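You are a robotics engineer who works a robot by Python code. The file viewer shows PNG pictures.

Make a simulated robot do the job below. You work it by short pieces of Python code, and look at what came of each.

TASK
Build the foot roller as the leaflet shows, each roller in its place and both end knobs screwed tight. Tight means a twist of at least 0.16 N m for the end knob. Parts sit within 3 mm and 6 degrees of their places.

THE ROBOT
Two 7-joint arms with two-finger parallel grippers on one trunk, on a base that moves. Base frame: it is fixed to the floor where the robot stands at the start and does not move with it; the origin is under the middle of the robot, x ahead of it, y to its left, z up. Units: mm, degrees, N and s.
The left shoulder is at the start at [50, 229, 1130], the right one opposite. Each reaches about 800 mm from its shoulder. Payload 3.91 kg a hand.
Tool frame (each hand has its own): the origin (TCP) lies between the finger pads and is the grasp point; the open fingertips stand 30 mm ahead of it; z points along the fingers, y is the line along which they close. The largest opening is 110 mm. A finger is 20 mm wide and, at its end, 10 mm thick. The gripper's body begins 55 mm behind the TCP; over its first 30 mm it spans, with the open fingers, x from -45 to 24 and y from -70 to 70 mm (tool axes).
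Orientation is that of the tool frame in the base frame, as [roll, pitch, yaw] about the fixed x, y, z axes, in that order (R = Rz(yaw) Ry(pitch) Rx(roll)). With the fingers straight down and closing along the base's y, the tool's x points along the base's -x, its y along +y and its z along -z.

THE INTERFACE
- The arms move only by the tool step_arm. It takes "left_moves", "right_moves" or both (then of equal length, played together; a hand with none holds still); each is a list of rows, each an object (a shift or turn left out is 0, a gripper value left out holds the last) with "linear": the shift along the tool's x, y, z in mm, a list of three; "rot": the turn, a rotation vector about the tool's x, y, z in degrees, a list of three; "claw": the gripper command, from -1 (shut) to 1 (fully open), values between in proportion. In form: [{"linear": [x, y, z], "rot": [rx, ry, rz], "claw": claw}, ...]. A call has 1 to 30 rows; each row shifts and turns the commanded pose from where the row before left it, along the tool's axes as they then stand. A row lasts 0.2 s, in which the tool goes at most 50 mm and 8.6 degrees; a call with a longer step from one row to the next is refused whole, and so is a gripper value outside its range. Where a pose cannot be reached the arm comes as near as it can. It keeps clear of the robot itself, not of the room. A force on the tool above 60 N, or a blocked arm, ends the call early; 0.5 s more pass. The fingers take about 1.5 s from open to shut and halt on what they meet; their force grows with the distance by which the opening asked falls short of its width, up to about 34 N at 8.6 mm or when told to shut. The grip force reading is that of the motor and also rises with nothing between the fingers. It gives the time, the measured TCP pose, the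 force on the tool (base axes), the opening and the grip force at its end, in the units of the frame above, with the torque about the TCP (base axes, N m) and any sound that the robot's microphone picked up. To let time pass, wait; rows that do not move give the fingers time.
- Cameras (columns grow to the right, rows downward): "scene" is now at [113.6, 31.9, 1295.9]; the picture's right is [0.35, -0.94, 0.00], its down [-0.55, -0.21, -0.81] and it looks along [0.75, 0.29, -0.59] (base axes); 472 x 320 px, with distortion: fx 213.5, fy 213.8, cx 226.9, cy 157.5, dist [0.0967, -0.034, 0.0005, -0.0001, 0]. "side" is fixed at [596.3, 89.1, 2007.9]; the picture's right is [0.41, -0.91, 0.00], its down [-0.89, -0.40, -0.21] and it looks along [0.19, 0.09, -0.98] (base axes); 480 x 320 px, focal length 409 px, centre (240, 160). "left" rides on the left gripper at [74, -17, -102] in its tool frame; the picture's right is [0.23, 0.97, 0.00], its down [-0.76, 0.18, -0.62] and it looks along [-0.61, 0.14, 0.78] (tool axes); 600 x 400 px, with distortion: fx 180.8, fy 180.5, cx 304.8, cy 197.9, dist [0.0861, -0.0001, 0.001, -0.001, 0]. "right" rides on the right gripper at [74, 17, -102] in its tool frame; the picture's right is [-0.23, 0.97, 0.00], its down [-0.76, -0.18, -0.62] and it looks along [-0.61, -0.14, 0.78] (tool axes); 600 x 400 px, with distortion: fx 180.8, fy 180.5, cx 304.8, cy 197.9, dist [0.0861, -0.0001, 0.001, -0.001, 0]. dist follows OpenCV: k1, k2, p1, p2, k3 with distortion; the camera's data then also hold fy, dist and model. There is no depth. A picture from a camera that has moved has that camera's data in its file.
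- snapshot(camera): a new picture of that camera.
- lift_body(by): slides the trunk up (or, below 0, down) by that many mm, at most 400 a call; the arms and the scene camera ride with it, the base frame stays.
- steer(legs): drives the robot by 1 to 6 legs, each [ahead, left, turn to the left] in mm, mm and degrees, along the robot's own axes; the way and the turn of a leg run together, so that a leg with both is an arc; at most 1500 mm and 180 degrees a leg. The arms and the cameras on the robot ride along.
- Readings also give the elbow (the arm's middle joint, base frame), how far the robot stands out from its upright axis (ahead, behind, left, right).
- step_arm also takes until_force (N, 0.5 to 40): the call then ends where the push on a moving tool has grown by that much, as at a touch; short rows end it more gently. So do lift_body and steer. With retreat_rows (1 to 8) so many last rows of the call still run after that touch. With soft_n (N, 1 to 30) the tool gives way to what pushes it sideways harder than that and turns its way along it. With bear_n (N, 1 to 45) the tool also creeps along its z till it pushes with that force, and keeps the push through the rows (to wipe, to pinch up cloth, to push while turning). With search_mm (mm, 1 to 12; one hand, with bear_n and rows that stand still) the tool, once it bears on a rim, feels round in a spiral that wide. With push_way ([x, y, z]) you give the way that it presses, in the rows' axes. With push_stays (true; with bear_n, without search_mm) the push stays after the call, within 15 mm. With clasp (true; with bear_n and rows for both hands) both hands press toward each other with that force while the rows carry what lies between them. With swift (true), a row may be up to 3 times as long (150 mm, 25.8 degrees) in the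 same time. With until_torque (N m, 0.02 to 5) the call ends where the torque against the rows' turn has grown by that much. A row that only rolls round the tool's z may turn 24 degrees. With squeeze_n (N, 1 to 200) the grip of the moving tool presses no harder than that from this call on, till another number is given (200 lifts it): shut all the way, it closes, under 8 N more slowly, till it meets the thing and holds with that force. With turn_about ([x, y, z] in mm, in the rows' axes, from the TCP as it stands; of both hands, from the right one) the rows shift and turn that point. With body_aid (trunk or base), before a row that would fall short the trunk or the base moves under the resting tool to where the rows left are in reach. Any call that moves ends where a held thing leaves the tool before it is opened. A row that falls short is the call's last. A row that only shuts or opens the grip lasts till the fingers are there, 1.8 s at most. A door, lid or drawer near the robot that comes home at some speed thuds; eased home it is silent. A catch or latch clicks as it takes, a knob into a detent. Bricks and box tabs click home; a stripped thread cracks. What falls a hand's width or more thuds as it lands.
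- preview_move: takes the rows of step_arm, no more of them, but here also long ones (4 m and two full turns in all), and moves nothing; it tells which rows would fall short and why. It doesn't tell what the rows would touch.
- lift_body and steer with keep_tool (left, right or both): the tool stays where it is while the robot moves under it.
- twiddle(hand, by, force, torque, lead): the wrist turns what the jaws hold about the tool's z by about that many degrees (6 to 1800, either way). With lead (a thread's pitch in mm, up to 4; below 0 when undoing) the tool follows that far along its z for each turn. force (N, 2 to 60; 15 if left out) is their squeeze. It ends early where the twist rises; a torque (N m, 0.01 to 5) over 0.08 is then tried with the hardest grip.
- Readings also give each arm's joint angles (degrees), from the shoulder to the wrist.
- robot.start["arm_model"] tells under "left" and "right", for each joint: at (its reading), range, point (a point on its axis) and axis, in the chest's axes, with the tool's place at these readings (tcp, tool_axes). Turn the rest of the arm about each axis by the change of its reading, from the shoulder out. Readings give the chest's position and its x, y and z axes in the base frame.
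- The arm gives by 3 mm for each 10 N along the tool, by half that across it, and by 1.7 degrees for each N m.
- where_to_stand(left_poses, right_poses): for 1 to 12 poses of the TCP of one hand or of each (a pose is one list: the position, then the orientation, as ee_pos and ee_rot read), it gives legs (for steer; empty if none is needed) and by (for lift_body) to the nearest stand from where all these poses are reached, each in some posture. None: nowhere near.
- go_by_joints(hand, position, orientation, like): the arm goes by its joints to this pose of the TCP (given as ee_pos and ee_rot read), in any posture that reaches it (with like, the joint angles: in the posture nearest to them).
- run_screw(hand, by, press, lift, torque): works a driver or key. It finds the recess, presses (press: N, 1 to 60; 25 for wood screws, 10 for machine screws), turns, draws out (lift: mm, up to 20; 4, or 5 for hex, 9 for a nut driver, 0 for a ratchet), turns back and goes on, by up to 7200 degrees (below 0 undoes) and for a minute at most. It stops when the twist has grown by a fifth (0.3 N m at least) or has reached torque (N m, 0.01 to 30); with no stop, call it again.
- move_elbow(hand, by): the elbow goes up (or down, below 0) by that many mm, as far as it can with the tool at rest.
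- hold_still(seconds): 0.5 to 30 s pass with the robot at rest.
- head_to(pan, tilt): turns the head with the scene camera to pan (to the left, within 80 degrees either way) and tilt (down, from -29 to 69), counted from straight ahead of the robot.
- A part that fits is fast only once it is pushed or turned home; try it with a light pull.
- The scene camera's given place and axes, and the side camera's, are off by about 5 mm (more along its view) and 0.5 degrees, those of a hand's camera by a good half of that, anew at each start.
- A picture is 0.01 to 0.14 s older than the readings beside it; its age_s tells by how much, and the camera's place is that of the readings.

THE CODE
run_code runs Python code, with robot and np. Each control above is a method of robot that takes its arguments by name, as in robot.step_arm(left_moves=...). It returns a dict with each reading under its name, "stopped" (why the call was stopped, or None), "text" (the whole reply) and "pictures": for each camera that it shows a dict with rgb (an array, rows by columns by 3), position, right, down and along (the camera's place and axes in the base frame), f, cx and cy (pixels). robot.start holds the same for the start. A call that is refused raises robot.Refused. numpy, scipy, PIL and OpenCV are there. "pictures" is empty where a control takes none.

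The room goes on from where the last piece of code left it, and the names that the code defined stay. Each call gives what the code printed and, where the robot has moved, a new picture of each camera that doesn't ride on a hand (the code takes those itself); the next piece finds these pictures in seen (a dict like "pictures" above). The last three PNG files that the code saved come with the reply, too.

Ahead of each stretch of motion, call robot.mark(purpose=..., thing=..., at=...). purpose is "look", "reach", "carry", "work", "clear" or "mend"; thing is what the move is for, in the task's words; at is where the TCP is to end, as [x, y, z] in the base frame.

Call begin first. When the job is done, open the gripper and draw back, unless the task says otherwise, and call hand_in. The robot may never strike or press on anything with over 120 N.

Request:
begin()

```text
The code runs in /workdir/runs/start0.
time: 0.0
left_ee_pos: [330.7, 253.4, 1185.3]
left_ee_rot: [-180.0, 0.1, 179.9]
left_ft_force: [-0.1, 0.1, -0.9]
left_ft_torque: [-0.05, -0.05, -0.04]
left_width: 109.9
left_grip_force: 0.0
left_joint angles: [-12.4, 131.0, 43.5, 112.2, -43.2, 94.8, -135.1]
left_elbow: [111.2, 452.3, 1335.2]
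right_ee_pos: [412.1, -68.3, 1210.9]
right_ee_rot: [179.9, 0.0, 179.9]
right_ft_force: [0.5, 0.0, 0.0]
right_ft_torque: [-0.04, 0.02, 0.02]
right_width: 110.1
right_grip_force: 0.0
right_joint angles: [125.4, 21.6, -87.9, 84.2, -57.6, 107.2, -111.7]
right_elbow: [289.7, -328.7, 1302.0]
trunk travel left (down, up): [-350.0, 153.0]
robot x, y, heading: [-1.2, -0.5, -0.2]
stands out: [456.0, 295.0, 528.0, 386.0]
chest position: [-0.3, -0.3, 1130.0]
chest axes: [[1.0, 0.0, 0.0], [0.0, 1.0, 0.0], [0.0, 0.0, 1.0]]
head pan, tilt: [20.8, 36.4]
at 0 s; pictures: scene, side
```

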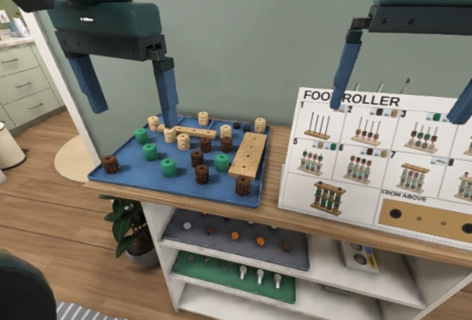

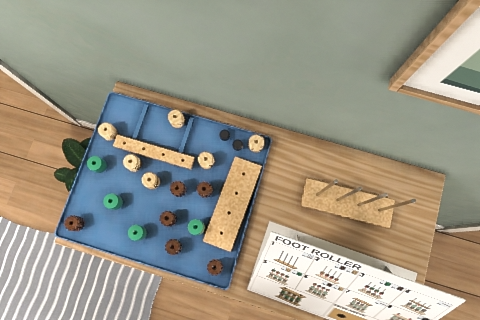

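```python
from PIL import Image
import cv2, os
print(robot.start.keys())
def save(p,name,scale=2,crop=None):
    im=Image.fromarray(p['rgb'] if isinstance(p,dict) else p)
    if crop: im=im.crop(crop)
    im=im.resize((int(im.width*scale),int(im.height*scale)),Image.LANCZOS)
    im.save(name)
P={}
for c in ['scene','side','left','right']:
    r=robot.snapshot(camera=c)
    P[c]=r['pictures'][c]
    print(c,{k:v for k,v in P[c].items() if k!='rgb'})
save(P['left'],'l.png',2); save(P['right'],'r.png',2); save(P['scene'],'s.png',3)
print(robot.start['arm_model'])
print(os.getcwd())
```

```text
dict_keys(['stopped', 'text', 'time', 'left_ee_pos', 'left_ee_rot', 'left_ft_force', 'left_ft_torque', 'left_width', 'left_grip_force', 'left_joint angles', 'left_elbow', 'right_ee_pos', 'right_ee_rot', 'right_ft_force', 'right_ft_torque', 'right_width', 'right_grip_force', 'right_joint angles', 'right_elbow', 'trunk travel left (down, up)', 'robot x, y, heading', 'stands out', 'chest position', 'chest axes', 'head pan, tilt', 'pictures', 'arm_model'])
scene {'position': array([ 113.6,   31.9, 1295.9]), 'right': array([ 0.3544, -0.9351,  0.    ]), 'down': array([-0.5545, -0.2101, -0.8052]), 'along': array([ 0.753 ,  0.2853, -0.593 ]), 'f': 213.5, 'cx': 226.9, 'cy': 157.5, 'fy': 213.8, 'dist': array([ 0.0967, -0.034 ,  0.0005, -0.0001,  0.    ]), 'model': 'radial', 'age_s': 0.044}
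side {'position': array([ 596.3,   89.1, 2007.9]), 'right': array([ 0.4112, -0.9116,  0.    ]), 'down': array([-0.8914, -0.4021, -0.2093]), 'along': array([ 0.1908,  0.086 , -0.9779]), 'f': 408.9, 'cx': 240.0, 'cy': 160.0, 'age_s': 0.044}
left {'position': array([ 255.9,  236.9, 1286.5]), 'right': array([-0.2261,  0.9741, -0.001 ]), 'down': array([0.7622, 0.1775, 0.6225]), 'along': array([ 0.6065,  0.1401, -0.7827]), 'f': 180.8, 'cx': 304.8, 'cy': 197.9, 'fy': 180.5, 'dist': array([ 0.0861, -0.0001,  0.001 , -0.001 ,  0.    ]), 'model': 'radial', 'age_s': 0.021}
right {'position': array([ 337.2,  -51.3, 1312.8]), 'right': array([0.2279, 0.9737, 0.    ]), 'down': array([ 0.7611, -0.1781,  0.6237]), 'along': array([ 0.6073, -0.1421, -0.7817]), 'f': 180.8, 'cx': 304.8, 'cy': 197.9, 'fy': 180.5, 'dist': array([ 0.0861, -0.0001,  0.001 , -0.001 ,  0.    ]), 'model': 'radial', 'age_s': 0.042}
{'left': {'at': [-12.4, 130.97, 43.55, 112.22, -43.21, 94.81, -135.09], 'range': [[-66.0, 170.0], [-23.0, 147.0], [-147.0, 147.0], [2.0, 144.0], [-164.0, 164.0], [-115.0, 115.0], [-172.0, 172.0]], 'point': [[50.0, 164.6, 0.0], [50.0, 229.0, 0.0], [63.1, 299.2, 59.6], [110.0, 454.0, 205.6], [186.6, 397.0, 228.2], [330.5, 253.5, 245.3], [330.5, 253.5, 190.3]], 'axis': [[0.0, -1.0, 0.0], [0.9767, 0.0, -0.2147], [-0.1408, -0.755, -0.6404], [0.5554, 0.4752, -0.6824], [-0.7055, 0.7037, -0.0841], [0.7062, 0.708, -0.0002], [0.0, 0.0004, 1.0]], 'slides': [False, False, False, False, False, False, False], 'tcp': [330.5, 253.4, 55.3], 'tool_axes': [[-1.0, 0.0003, 0.0], [0.0003, 1.0, -0.0004], [0.0, -0.0004, -1.0]]}, 'right': {'at': [125.44, 21.62, -87.91, 84.18, -57.64, 107.23, -111.71], 'range': [[-66.0, 170.0], [-23.0, 147.0], [-147.0, 147.0], [2.0, 144.0], [-164.0, 164.0], [-115.0, 115.0], [-172.0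, 172.0]], 'point': [[50.0, -164.6, 0.0], [50.0, -229.0, 0.0], [120.4, -263.3, 50.1], [290.4, -324.7, 172.0], [338.9, -248.7, 210.7], [411.2, -67.8, 271.2], [411.2, -67.8, 216.2]], 'axis': [[0.0, -1.0, 0.0], [0.5799, 0.0, -0.8147], [0.7574, -0.3685, 0.5391], [-0.5904, -0.0338, 0.8064], [0.3543, 0.8869, 0.2966], [-0.9286, 0.3711, -0.0005], [0.0007, 0.0002, -1.0]], 'slides': [False, False, False, False, False, False, False], 'tcp': [411.3, -67.8, 81.2], 'tool_axes': [[-1.0, 0.0014, -0.0007], [0.0014, 1.0, 0.0002], [0.0007, 0.0002, -1.0]]}}
/workdir/runs/start0
at 0 s; pictures: l.png, r.png, s.png
```

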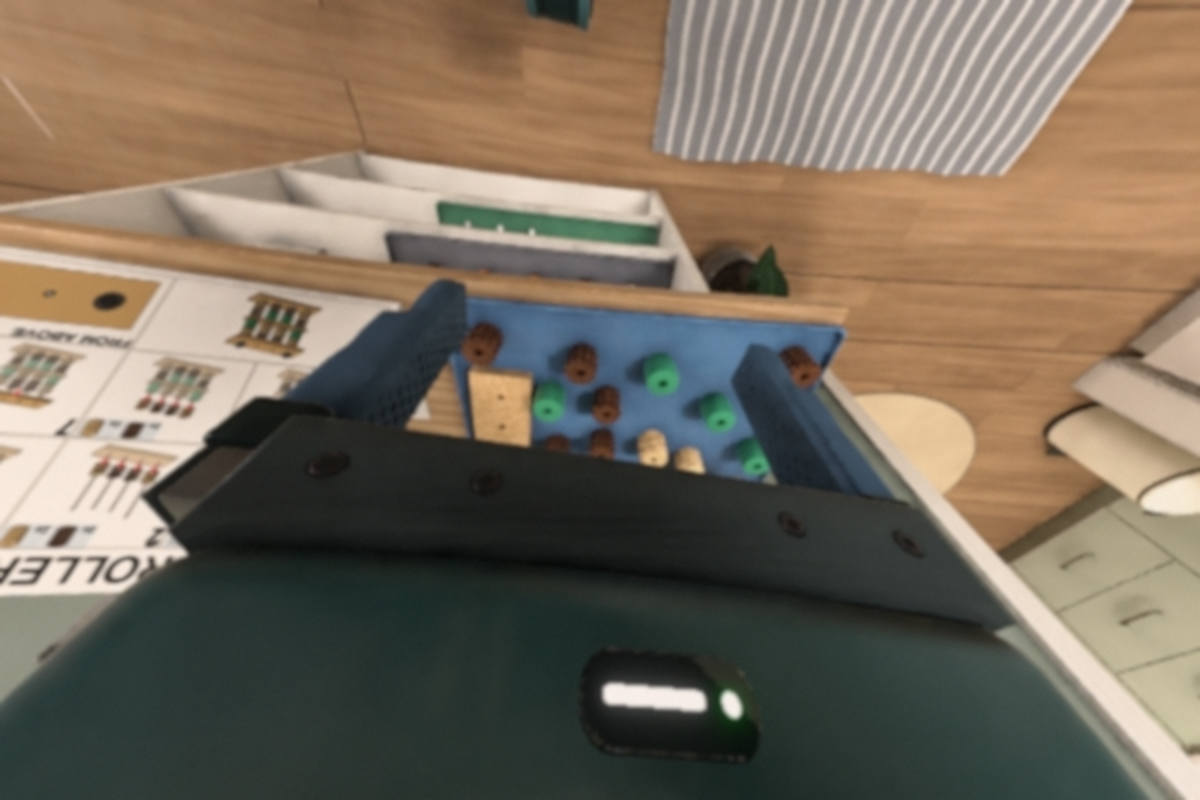

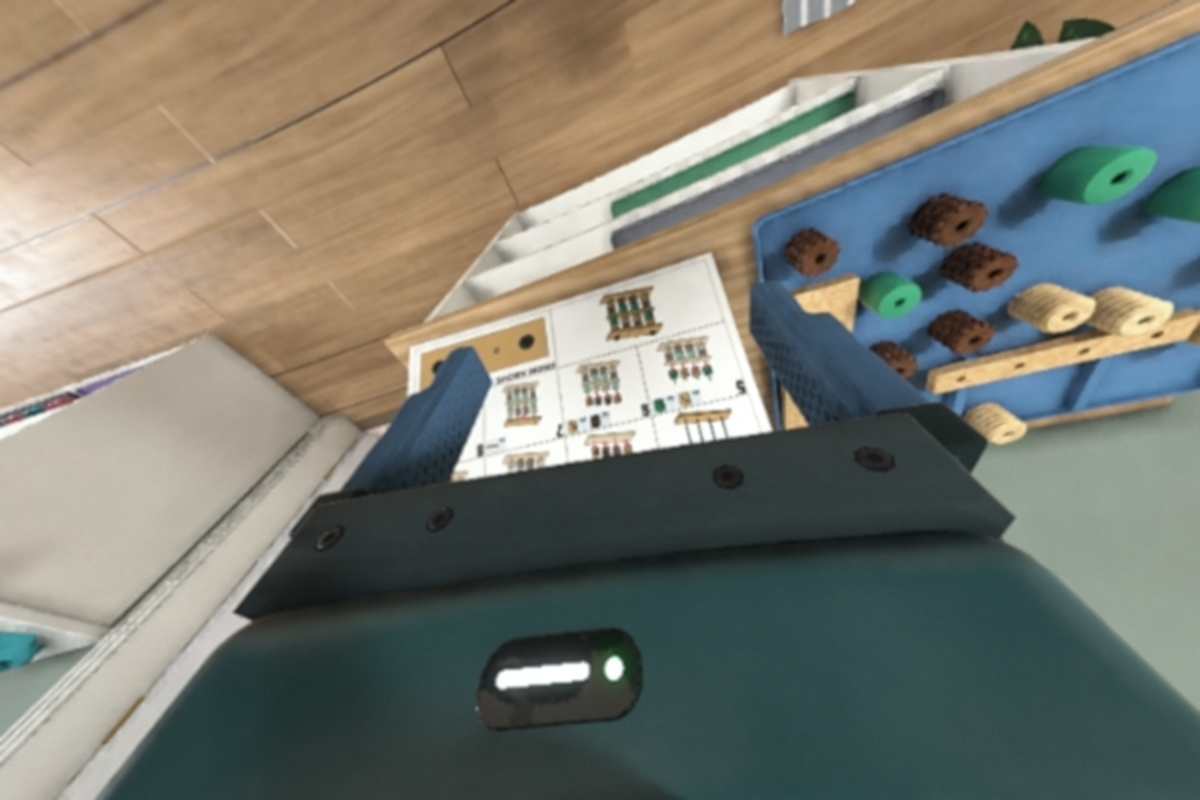

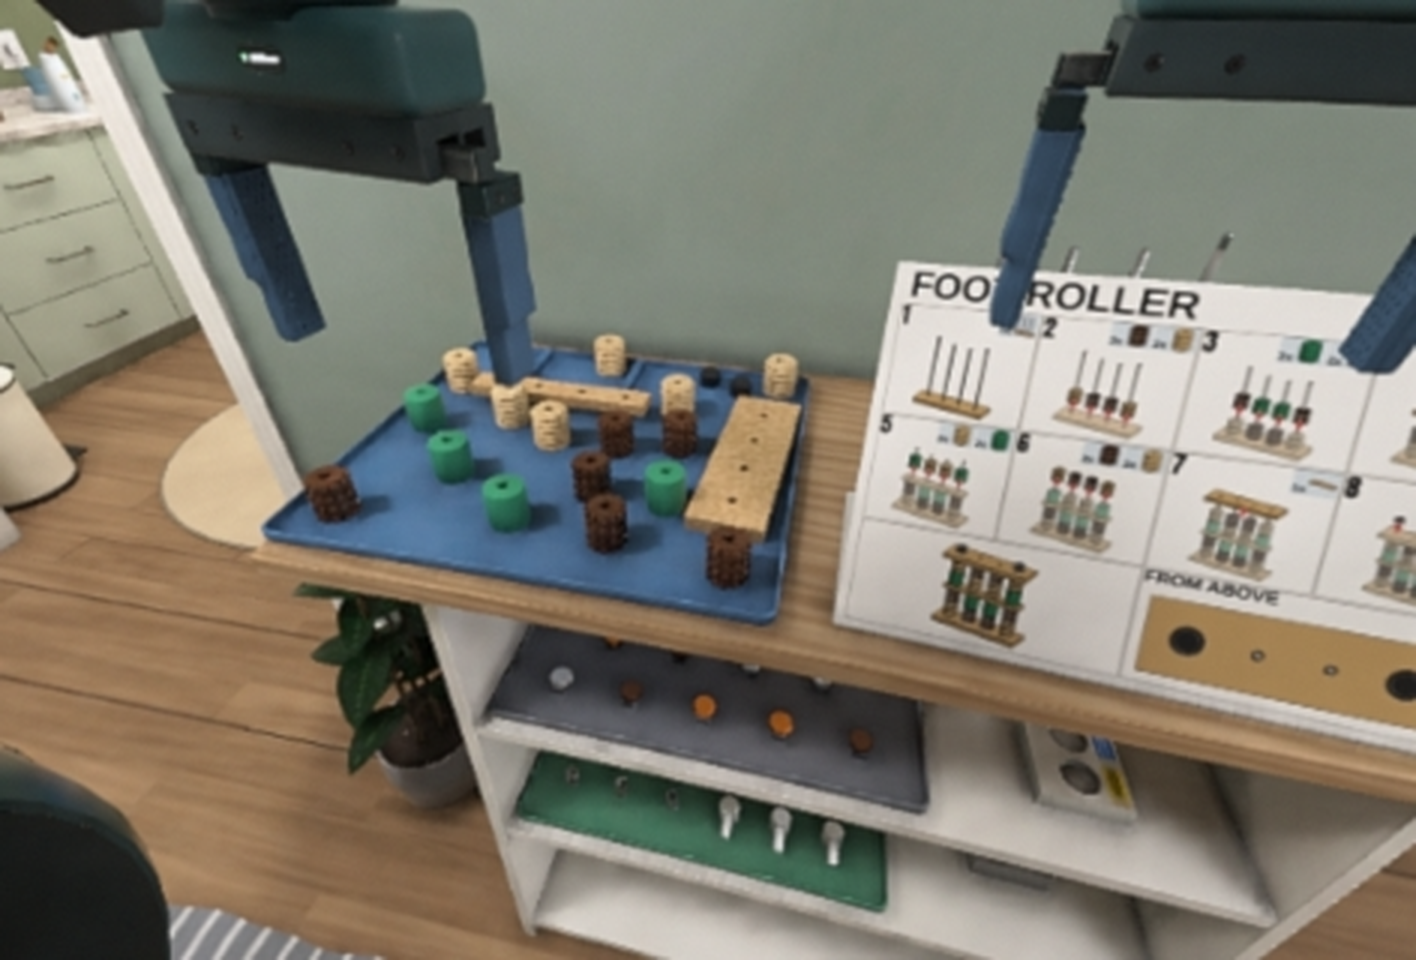

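```python
save(P['side'],'a.png',5,(40,70,290,300))
save(P['side'],'b.png',5,(230,150,480,320))
save(P['scene'],'c.png',7,(272,70,472,260))
```

```text
at 0 s; pictures: a.png, b.png, c.png
```

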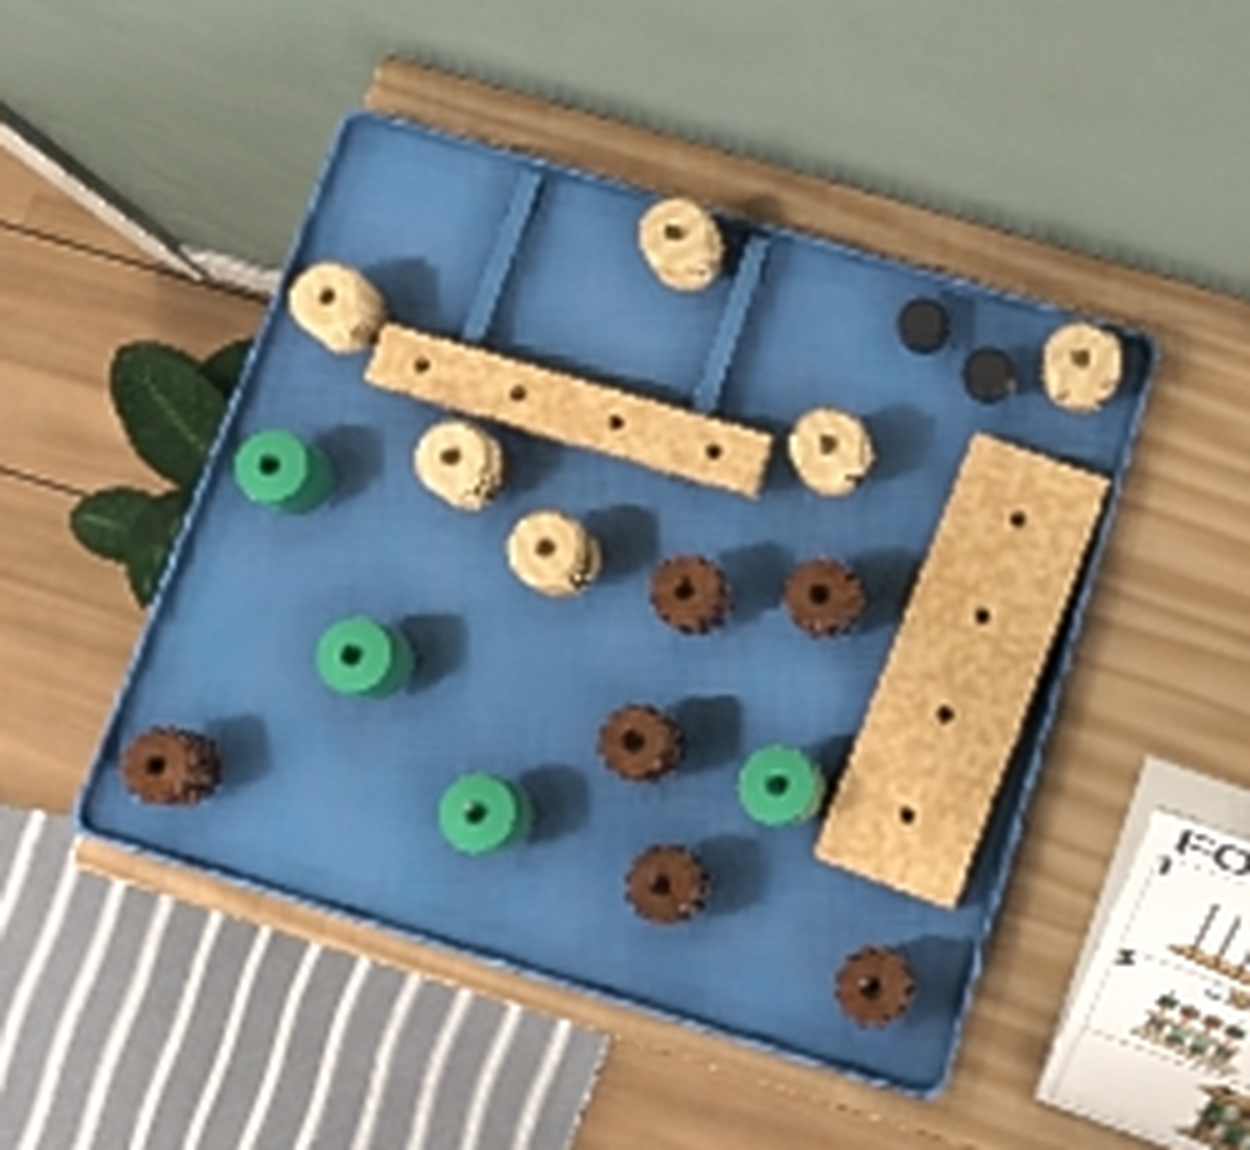

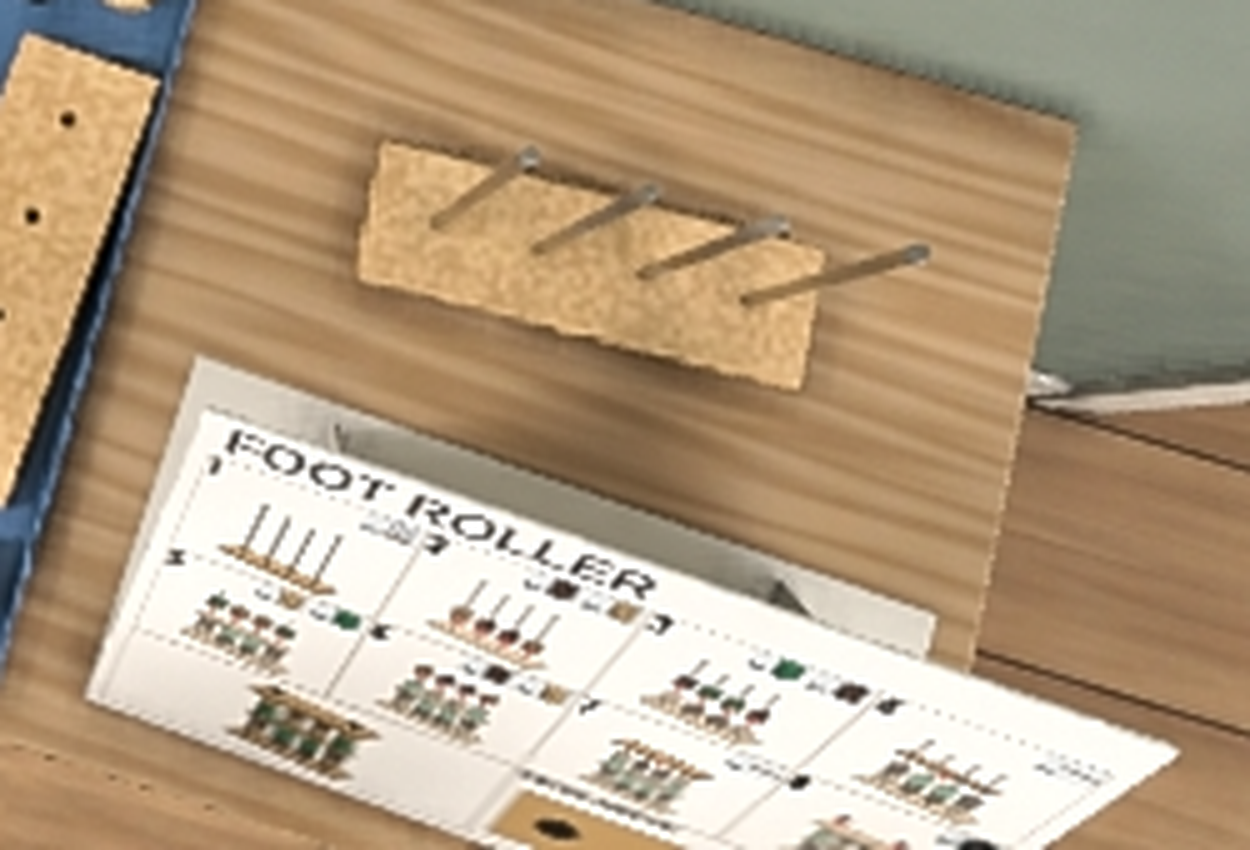

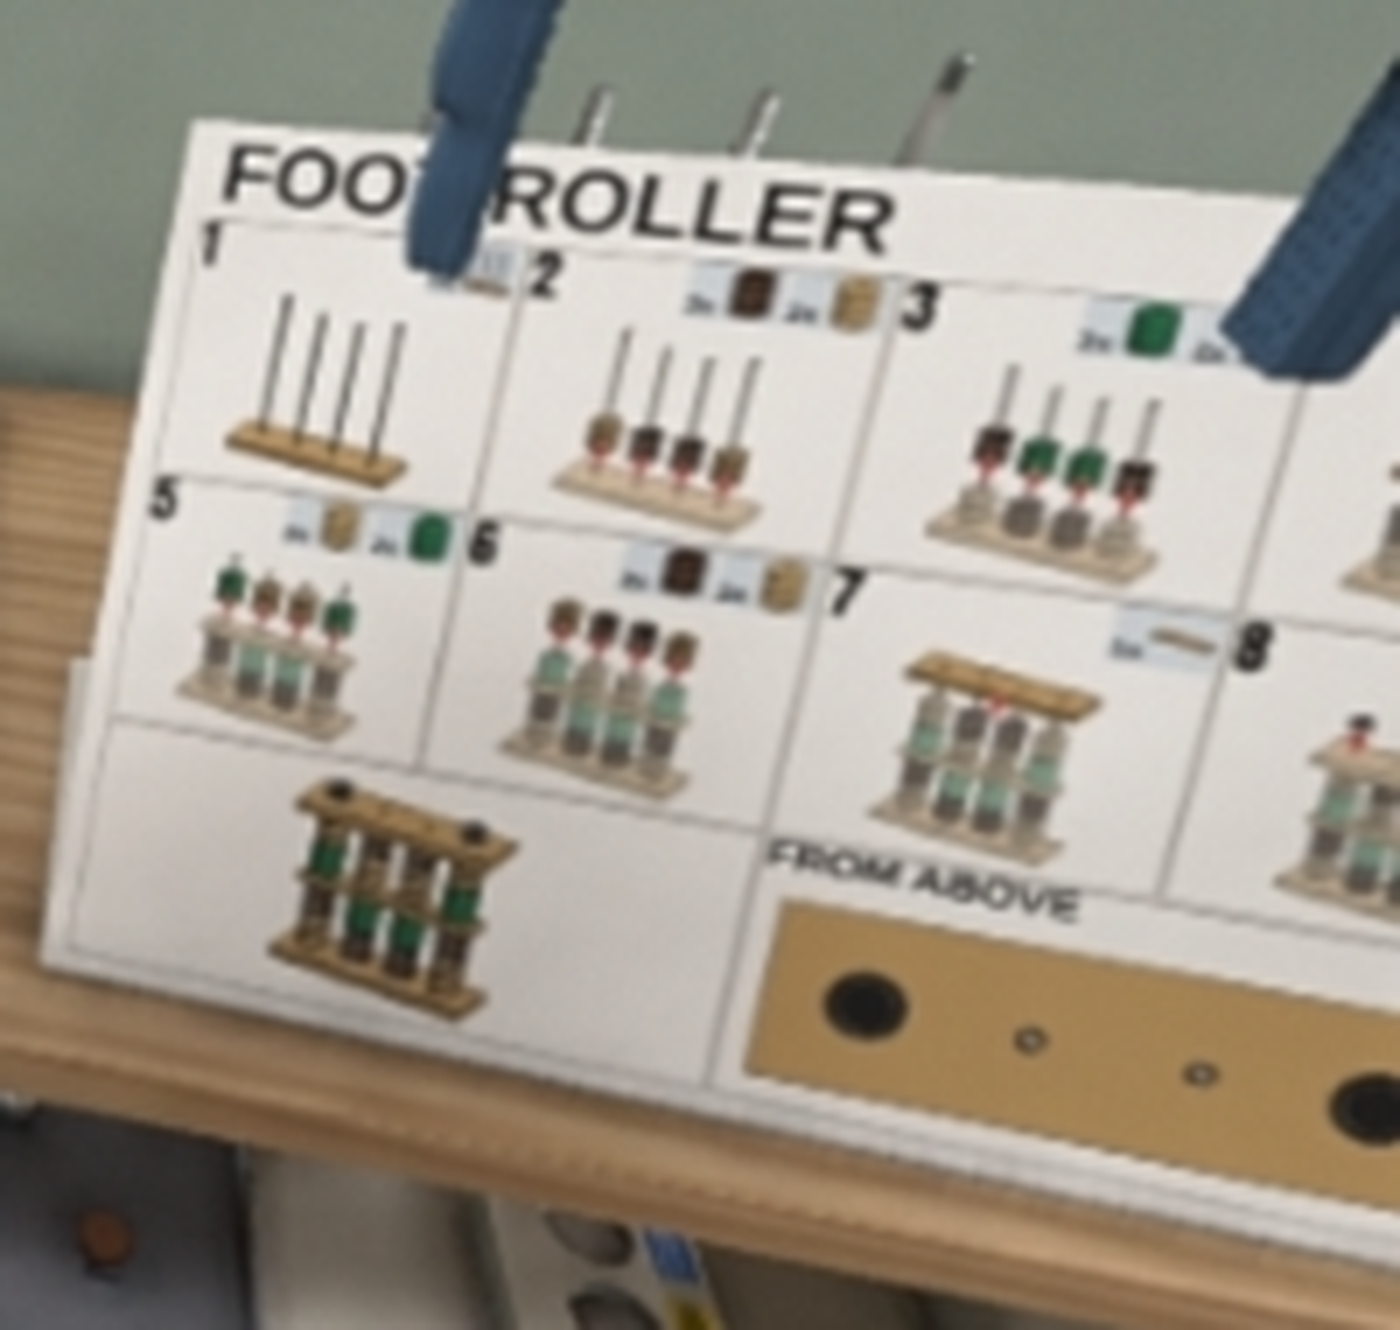

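```python
from scipy.spatial.transform import Rotation as Rot
from scipy.optimize import least_squares
def KD(p):
    K=np.array([[p['f'],0,p['cx']],[0,p.get('fy',p['f']),p['cy']],[0,0,1.]])
    D=np.array(p.get('dist',np.zeros(5)),float)
    return K,D
def CR(p):
    R=np.array([p['right'],p['down'],p['along']],float).T
    u,s,vt=np.linalg.svd(R); return u@vt
def ray(p,uv):
    K,D=KD(p)
    xy=cv2.undistortPointsIter(np.array(uv,float).reshape(-1,1,2),K,D,None,None,(cv2.TERM_CRITERIA_COUNT|cv2.TERM_CRITERIA_EPS,100,1e-10)).reshape(2)
    d=CR(p)@np.array([xy[0],xy[1],1.]); return np.array(p['position'],float),d/np.linalg.norm(d)
def proj(p,X):
    K,D=KD(p); X=np.atleast_2d(np.array(X,float))
    Xc=(X-p['position'])@CR(p)
    uv,_=cv2.projectPoints(Xc,np.zeros(3),np.zeros(3),K,D)
    return uv.reshape(-1,2)
def onz(p,uv,z):
    o,d=ray(p,uv); return o+d*(z-o[2])/d[2]
def tri(obs):
    A=np.zeros((3,3));b=np.zeros(3);rs=[]
    for p,uv in obs:
        o,d=ray(p,uv);M=np.eye(3)-np.outer(d,d);A+=M;b+=M@o;rs.append((o,M))
    X=np.linalg.solve(A,b)
    return X,[round(float(np.linalg.norm(M@(X-o))),1) for o,M in rs]
np.set_printoptions(precision=1,suppress=True,linewidth=160)
# pixel from enlarged crops
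def up(xy,s,o=(0,0)): return ((xy[0]+.5)/s-.5+o[0],(xy[1]+.5)/s-.5+o[1])
S=P['scene'];Sd=P['side'];Lc=P['left'];Rc=P['right']
a=lambda x,y:up((x,y),5,(40,70)); b=lambda x,y:up((x,y),5,(230,150)); c=lambda x,y:up((x,y),7,(272,70)); s3=lambda x,y:up((x,y),3); h2=lambda x,y:up((x,y),2)
print('brownFR',tri([(Sd,a(870,985)),(S,s3(729,540)),(Rc,h2(820,257)),(Lc,h2(481,350))]))
print('brownFL',tri([(Sd,a(156,765)),(S,s3(327,474)),(Lc,h2(806,373))]))
print('green',tri([(Sd,a(476,812)),(S,s3(504,486)),(Rc,h2(1121,177)),(Lc,h2(661,377))]))
print('green2',tri([(Sd,a(778,785)),(S,s3(665,471)),(Rc,h2(900,300)),(Lc,h2(548,404))]))
print('tanBR',tri([(Sd,a(1080,358)),(S,s3(781,359))]))
print('plate h1',tri([(Sd,a(907,815)),(S,s3(732,500)),(Lc,h2(501,397))]))
print('plate h4',tri([(Sd,a(1018,520)),(S,s3(764,415))]))
print('bar h4',tri([(Sd,a(714,452)),(S,s3(629,399)),(Rc,h2(962,379))]))
print('rod4',tri([(Sd,b(920,253)),(S,c(960,60))]))
print('rod3',tri([(Sd,b(780,225)),(S,c(770,93))]))
print('rod2',tri([(Sd,b(652,193)),(S,c(603,90))]))
print('leaf TL',tri([(Sd,b(205,408)),(S,c(193,120))]))
print('leaf BL',tri([(Sd,b(88,697)),(S,c(42,965)),(Rc,h2(712,254))]))
print('tray FR',tri([(Sd,a(940,1092)),(S,s3(773,620)),(Rc,h2(755,222))]))
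print('tray FL',tri([(Sd,a(80,830)),(S,s3(266,530)),(Lc,h2(843,330))]))
print('knob1',tri([(Sd,a(922,323)),(S,s3(710,372))]))
print('knob2',tri([(Sd,a(988,374)),(S,s3(741,382))]))
```

```text
brownFR (array([520.2, 136.9, 908.4]), [6.3, 7.2, 2.7, 4.5])
brownFL (array([464.6, 528.4, 915.7]), [7.7, 6.9, 10.0])
green (array([512.7, 363.1, 910.9]), [6.9, 7.8, 1.0, 9.3])
green2 (array([591.9, 226. , 908.6]), [7.9, 9.7, 1.7, 8.4])
tanBR (array([873.3, 174.4, 919.1]), [7.0, 7.0])
plate h1 (array([609. , 158.6, 883.6]), [6.7, 6.9, 3.5])
plate h4 (array([782.1, 170.3, 887.2]), [6.8, 6.8])
bar h4 (array([744.7, 338. , 894. ]), [5.4, 3.9, 3.4])
rod4 (array([ 846.1, -209.4, 1113.7]), [6.3, 6.3])
rod3 (array([ 835.9, -153.1, 1099.5]), [6.4, 6.4])
rod2 (array([ 825.9,  -96. , 1098.6]), [6.5, 6.5])
leaf TL (array([ 653.7,   48.9, 1126. ]), [5.2, 5.2])
leaf BL (array([503.5,  34.3, 866.1]), [7.6, 7.0, 2.3])
tray FR (array([482.7,  82.2, 869.7]), [7.5, 7.6, 5.4])
tray FL (array([413.5, 562.6, 879.6]), [6.8, 4.6, 7.1])
knob1 (array([862.4, 266.8, 888.9]), [7.3, 7.3])
knob2 (array([851.1, 220. , 888.3]), [6.9, 6.9])
at 0 s; pictures: none, as the robot has not moved
```

```python
for z in (0,100,200,300): print(z,onz(Lc,h2(530,12),z),onz(Lc,h2(590,27),z))
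print('floor cab corners',onz(Lc,h2(360,152),0),onz(Lc,h2(655,190),0),onz(Rc,h2(516,213),0),onz(Rc,h2(790,80),0),onz(S,s3(530,932),0))
print('table corners', onz(Sd,a(78,865),865),onz(Sd,a(385,58),865),onz(Sd,b(1076,125),865),onz(Sd,b(972,668),865),onz(Rc,h2(385,342),865),onz(Lc,h2(846,310),865))
robot.mark(purpose='look',thing='leaflet',at=[412,-68,1211])
r=robot.head_to(pan=-18,tilt=36)
print(r['text'])
P['scene2']=robot.snapshot(camera='scene')['pictures']['scene']
save(P['scene2'],'c.png',5,(100,60,400,280))
```

```text
0 [167.2  22.5   0. ] [155.6 163.6   0. ]
100 [174.1  39.1 100. ] [163.4 169.3 100. ]
200 [181.   55.8 200. ] [171.2 175.  200. ]
300 [187.9  72.5 300. ] [179.  180.7 300. ]
floor cab corners [ 551.2 -420.6    0. ] [431.9 418.3   0. ] [ 545.1 -413.1    0. ] [429.9 411.8   0. ] [444.2 432.2   0. ]
table corners [400.1 556.  865. ] [887.  623.8 865. ] [1019.6 -357.3  865. ] [ 714.1 -399.8  865. ] [ 521.5 -411.6  865. ] [386.9 560.8 865. ]
time: 1.4
left_ee_pos: [330.7, 253.4, 1185.3]
left_ee_rot: [-180.0, 0.1, 179.9]
left_ft_force: [-0.8, -0.3, 0.8]
left_ft_torque: [0.0, 0.0, 0.01]
left_width: 109.9
left_grip_force: 0.0
left_joint angles: [-12.4, 131.0, 43.5, 112.2, -43.2, 94.8, -135.1]
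left_elbow: [111.2, 452.3, 1335.2]
right_ee_pos: [412.1, -68.3, 1210.9]
right_ee_rot: [179.9, 0.0, 179.9]
right_ft_force: [-0.3, 0.4, 0.2]
right_ft_torque: [-0.02, 0.01, 0.03]
right_width: 110.1
right_grip_force: 0.2
right_joint angles: [125.4, 21.6, -87.9, 84.2, -57.6, 107.2, -111.7]
right_elbow: [289.7, -328.7, 1302.0]
trunk travel left (down, up): [-350.0, 153.0]
robot x, y, heading: [-1.2, -0.5, -0.2]
stands out: [456.0, 295.0, 528.0, 386.0]
chest position: [-0.3, -0.3, 1130.0]
chest axes: [[1.0, 0.0, 0.0], [0.0, 1.0, 0.0], [0.0, 0.0, 1.0]]
head pan, tilt: [-18.0, 35.9]
at 1 s; pictures: scene, side, c.png
```

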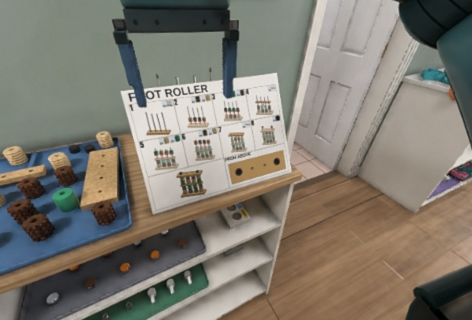

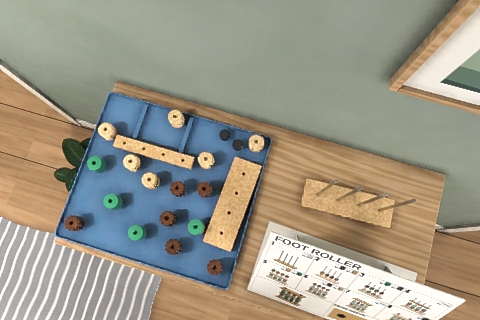

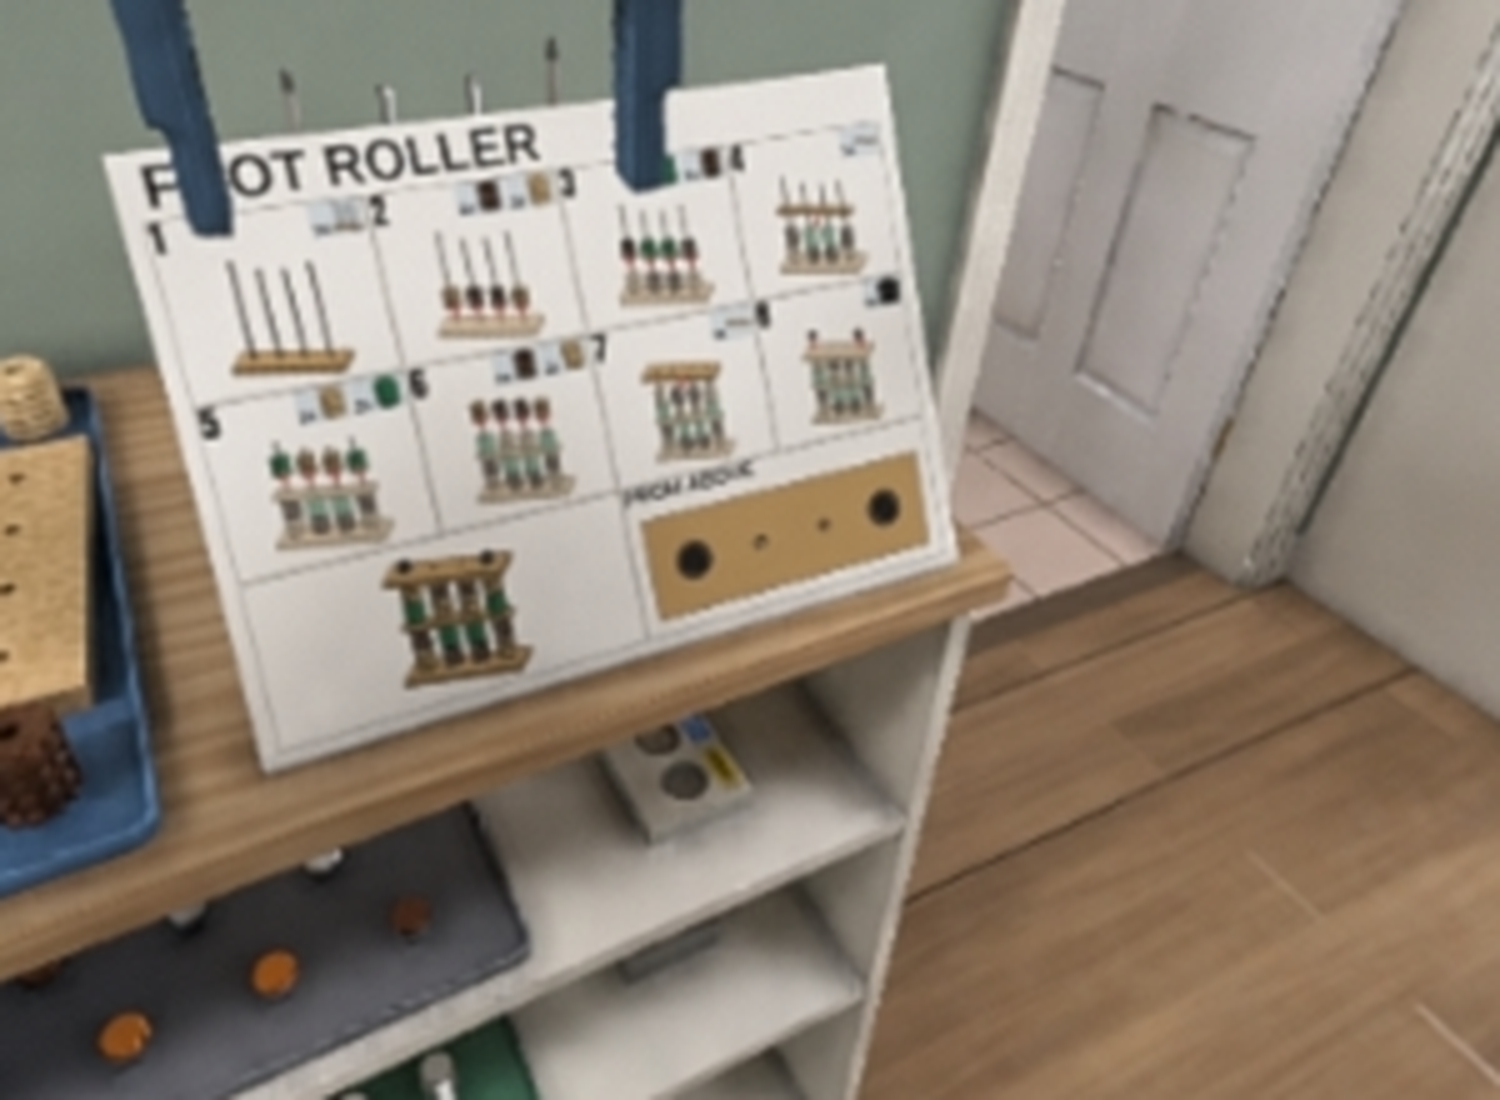

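```python
robot.mark(purpose='look',thing='floor in front of the cabinet',at=[412,-68,1211])
r=robot.head_to(pan=8,tilt=66)
P['scene3']=robot.snapshot(camera='scene')['pictures']['scene']
print({k:v for k,v in P['scene3'].items() if k!='rgb'})
save(P['scene3'],'c.png',3)
```

```text
{'position': array([  89.7,    8.5, 1256. ]), 'right': array([ 0.1, -1. ,  0. ]), 'down': array([-0.9, -0.1, -0.4]), 'along': array([ 0.4,  0.1, -0.9]), 'f': 213.5, 'cx': 226.9, 'cy': 157.5, 'fy': 213.8, 'dist': array([ 0.1, -0. ,  0. , -0. ,  0. ]), 'model': 'radial', 'age_s': 0.043}
at 3 s; pictures: scene, side, c.png
```

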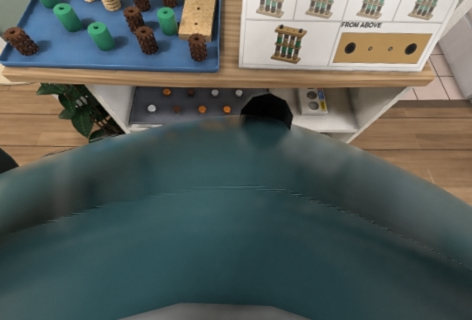

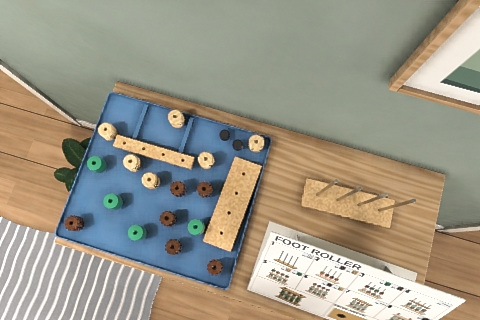

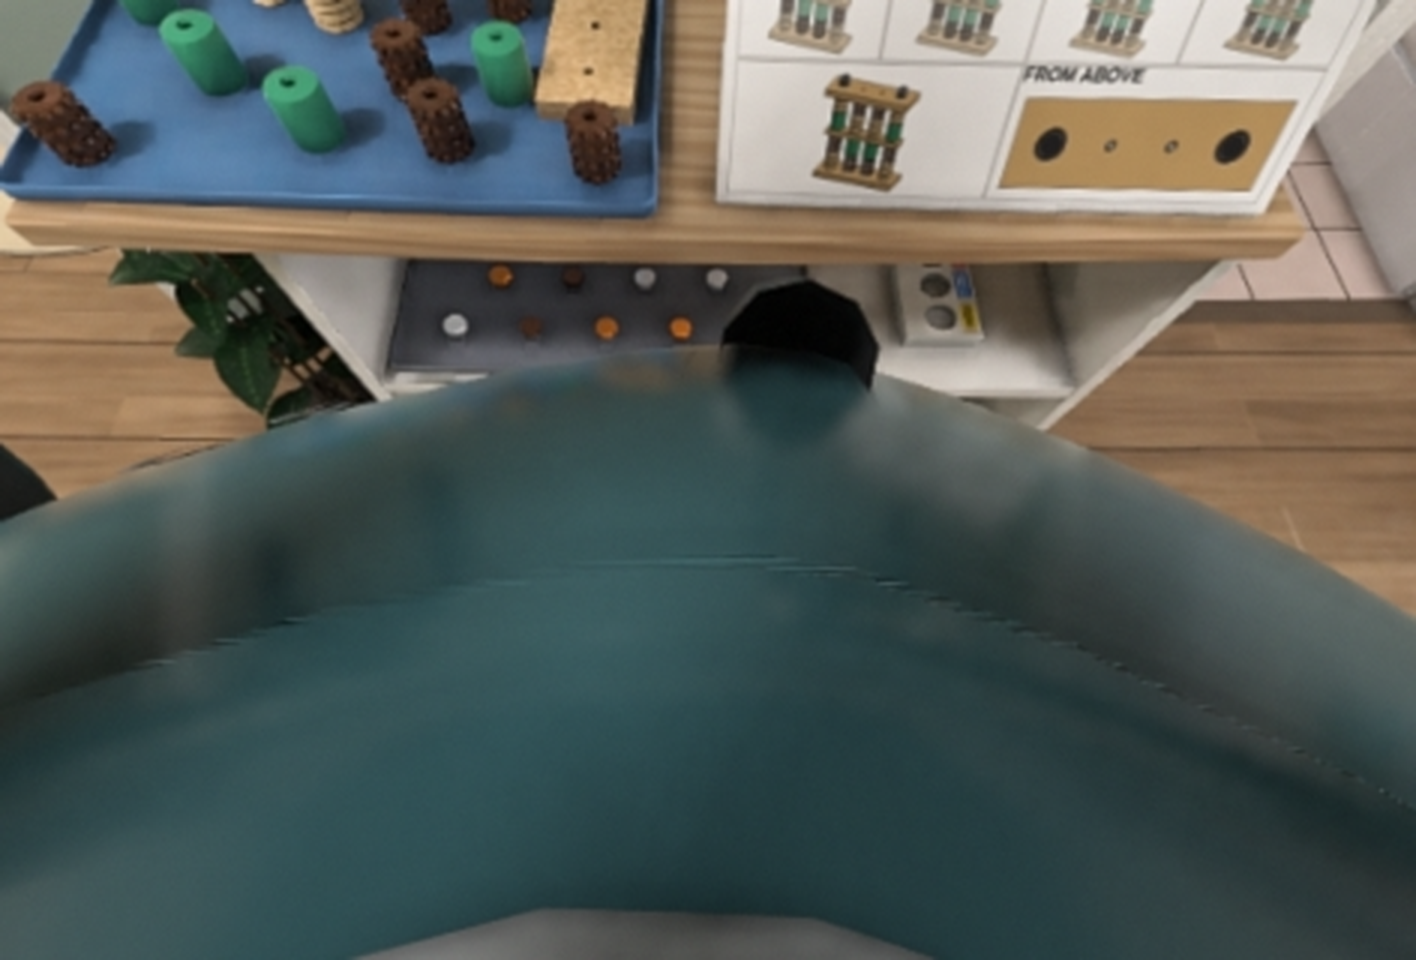

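```python
def ortho(p,z,x0,x1,y0,y1,s=1.0):
    # picture up = +x, right = -y
    xs=np.arange(x1,x0,-1/s); ys=np.arange(y1,y0,-1/s)
    X,Y=np.meshgrid(xs,ys,indexing='ij')
    W=np.stack([X.ravel(),Y.ravel(),np.full(X.size,z)],1)
    Xc=(W-p['position'])@CR(p)
    K,D=KD(p); x=Xc[:,0]/Xc[:,2]; y=Xc[:,1]/Xc[:,2]; r2=x*x+y*y
    k=1+D[0]*r2+D[1]*r2**2+D[4]*r2**3
    xd=x*k+2*D[2]*x*y+D[3]*(r2+2*x*x); yd=y*k+D[2]*(r2+2*y*y)+2*D[3]*x*y
    u=K[0,0]*xd+K[0,2]; v=K[1,1]*yd+K[1,2]
    bad=(Xc[:,2]<=1)|(r2>3.2); u[bad]=-10
    return cv2.remap(p['rgb'],u.reshape(X.shape).astype('f4'),v.reshape(X.shape).astype('f4'),cv2.INTER_CUBIC)
save(Lc,'a.png',8,(200,0,360,80))
im=np.vstack([ortho(Lc,0,0,700,-700,700,0.8),ortho(Rc,0,0,700,-700,700,0.8)])
save(im,'b.png',1)
```

```text
at 3 s; pictures: a.png, b.png
```

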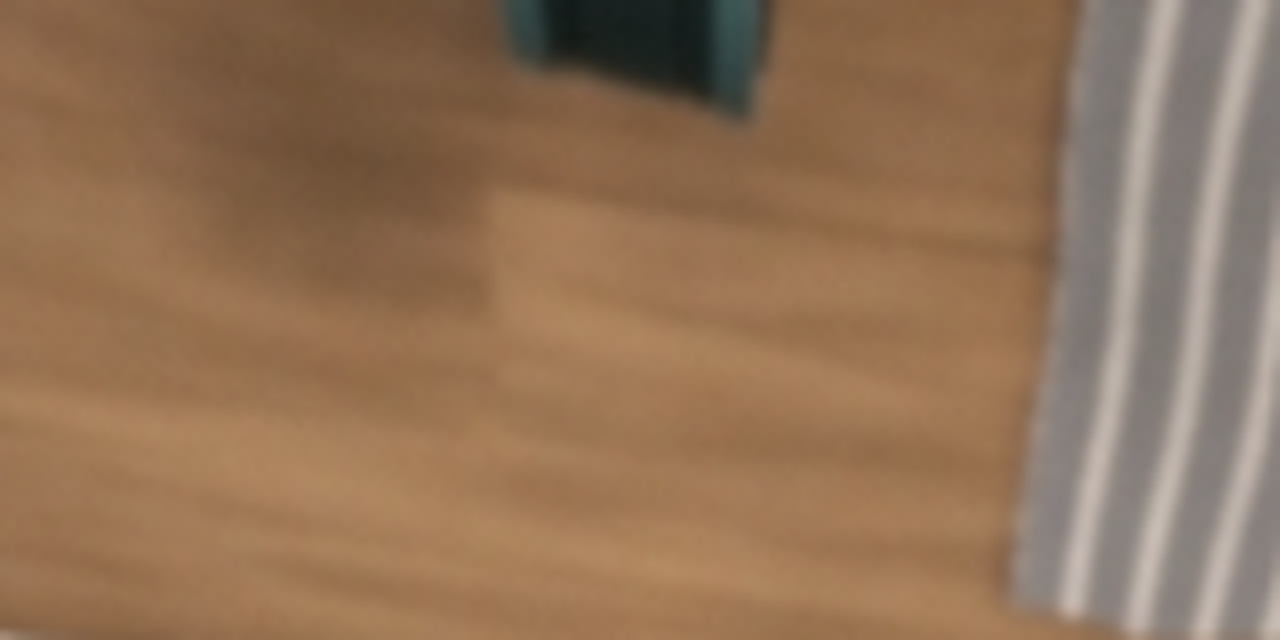

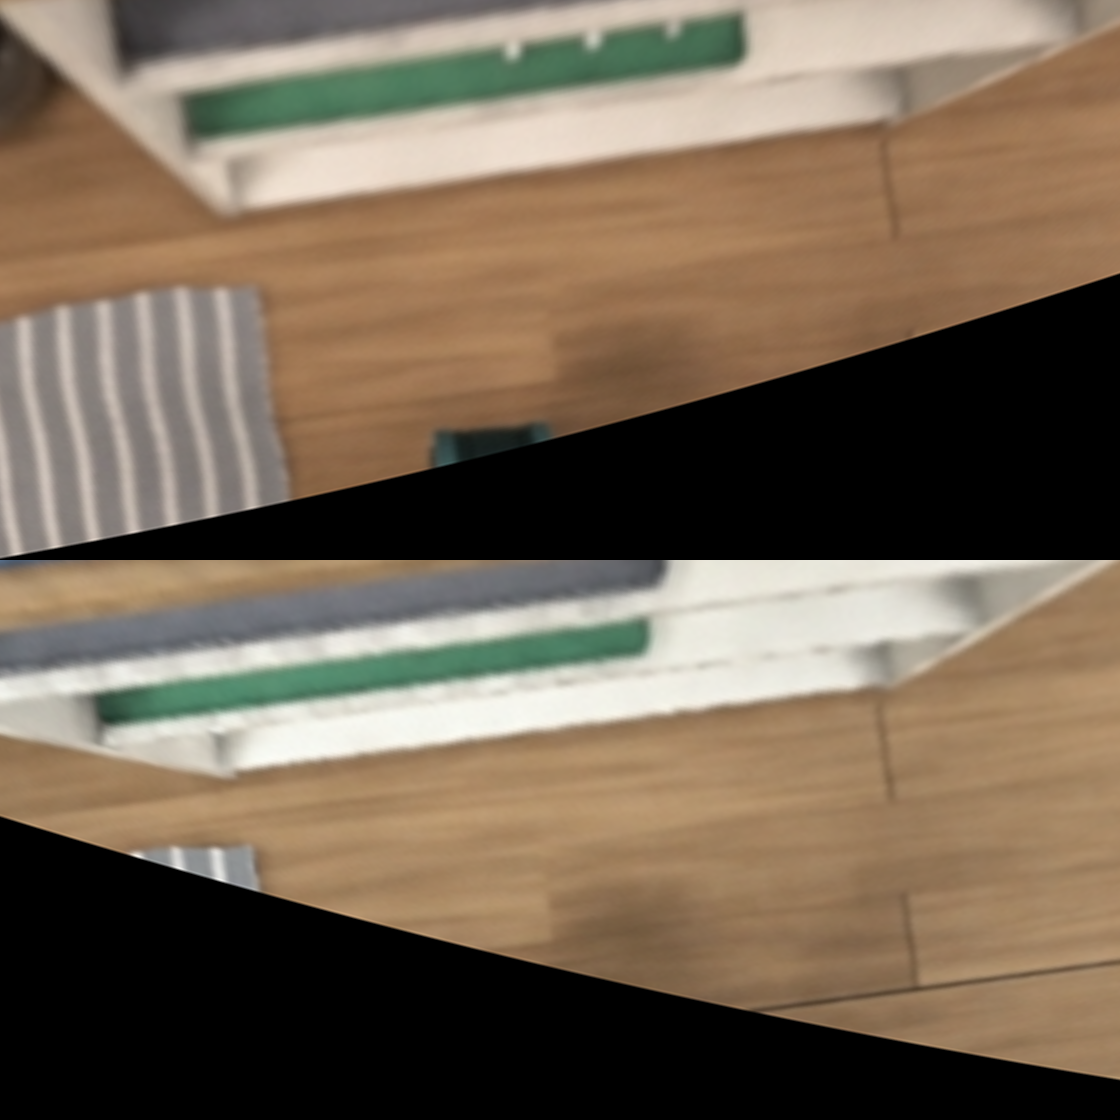

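```python
def gray(p): return p['rgb'].astype(float)@np.array([.3,.59,.11])
def blob(p,uv,rad=2.5,it=4,ch=None):
    g=gray(p) if ch is None else p['rgb'][...,ch].astype(float)
    u,v=uv
    for _ in range(it):
        n=41; t=np.linspace(-rad,rad,n); U,V=np.meshgrid(u+t,v+t)
        I=cv2.remap(g.astype('f4'),U.astype('f4'),V.astype('f4'),cv2.INTER_CUBIC)
        m=(U-u)**2+(V-v)**2<=rad**2
        lo=I[m].min(); hi=np.percentile(I[m],70); w=np.clip((lo+0.7*(hi-lo))-I,0,None)*m
        u=(w*U).sum()/w.sum(); v=(w*V).sum()/w.sum()
    return np.array([u,v])
side_pts={'B1':(870,985),'B2':(661,885),'B3':(633,741),'B4':(819,595),'B5':(684,592),'B6':(156,765),
'G1':(778,785),'G2':(476,812),'G3':(351,655),'G4':(269,464),
'T1':(1080,358),'T2':(828,443),'T3':(546,547),'T4':(450,457),'T5':(673,232),'T6':(326,296),
'p1':(907,815),'p2':(945,714),'p3':(982,616),'p4':(1018,520),'m1':(421,365),'m2':(518,393),'m3':(616,423),'m4':(714,452)}
SU={k:blob(Sd,a(*v),2.6) for k,v in side_pts.items()}
X0={k:onz(Sd,SU[k],912 if k[0] in 'BGT' else 888) for k in SU}
def show(p,pts,name,scale,crop=None):
    im=Image.fromarray(p['rgb']); o=(0,0)
    if crop: im=im.crop(crop); o=crop[:2]
    im=np.array(im.resize((int(im.width*scale),int(im.height*scale)),Image.BICUBIC))
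    for k,uv in pts.items():
        x=(uv[0]-o[0]+.5)*scale-.5; y=(uv[1]-o[1]+.5)*scale-.5
        if abs(x)>1e4 or abs(y)>1e4: continue
        cv2.drawMarker(im,(int(round(x)),int(round(y))),(255,0,255),cv2.MARKER_CROSS,9,1)
        cv2.putText(im,str(k),(int(x)+6,int(y)-6),0,0.45,(255,255,0),1)
    Image.fromarray(im).save(name)
show(S,{k:proj(S,X)[0] for k,X in X0.items()},'a.png',7,(80,100,280,215))
show(Rc,{k:proj(Rc,X)[0] for k,X in X0.items()},'b.png',6,(370,50,600,230))
show(Lc,{k:proj(Lc,X)[0] for k,X in X0.items()},'c.png',6,(220,140,430,250))
for k in X0: print(k,X0[k])
```

```text
B1 [523.1 130.2 912. ]
B2 [525.  252.7 912. ]
B3 [586.  300.1 912. ]
B4 [698.  243.3 912. ]
B5 [669.9 310.7 912. ]
B6 [470.5 525.1 912. ]
G1 [597.1 219.8 912. ]
G2 [517.8 358.3 912. ]
G3 [564.8 458.3 912. ]
G4 [638.4 548.4 912. ]
T1 [876.8 167.6 912. ]
T2 [775.1 274.6 912. ]
T3 [659.9 389.7 912. ]
T4 [683.8 459.9 912. ]
T5 [849.2 405.5 912. ]
T6 [736.3 564.9 912. ]
p1 [611. 152. 888.]
p2 [668.8 155.9 888. ]
p3 [726.1 159.7 888. ]
p4 [783.3 164.  888. ]
m1 [725.6 507.3 888. ]
m2 [733.3 450.2 888. ]
m3 [741.1 392.4 888. ]
m4 [748.6 335.1 888. ]
at 3 s; pictures: a.png, b.png, c.png
```

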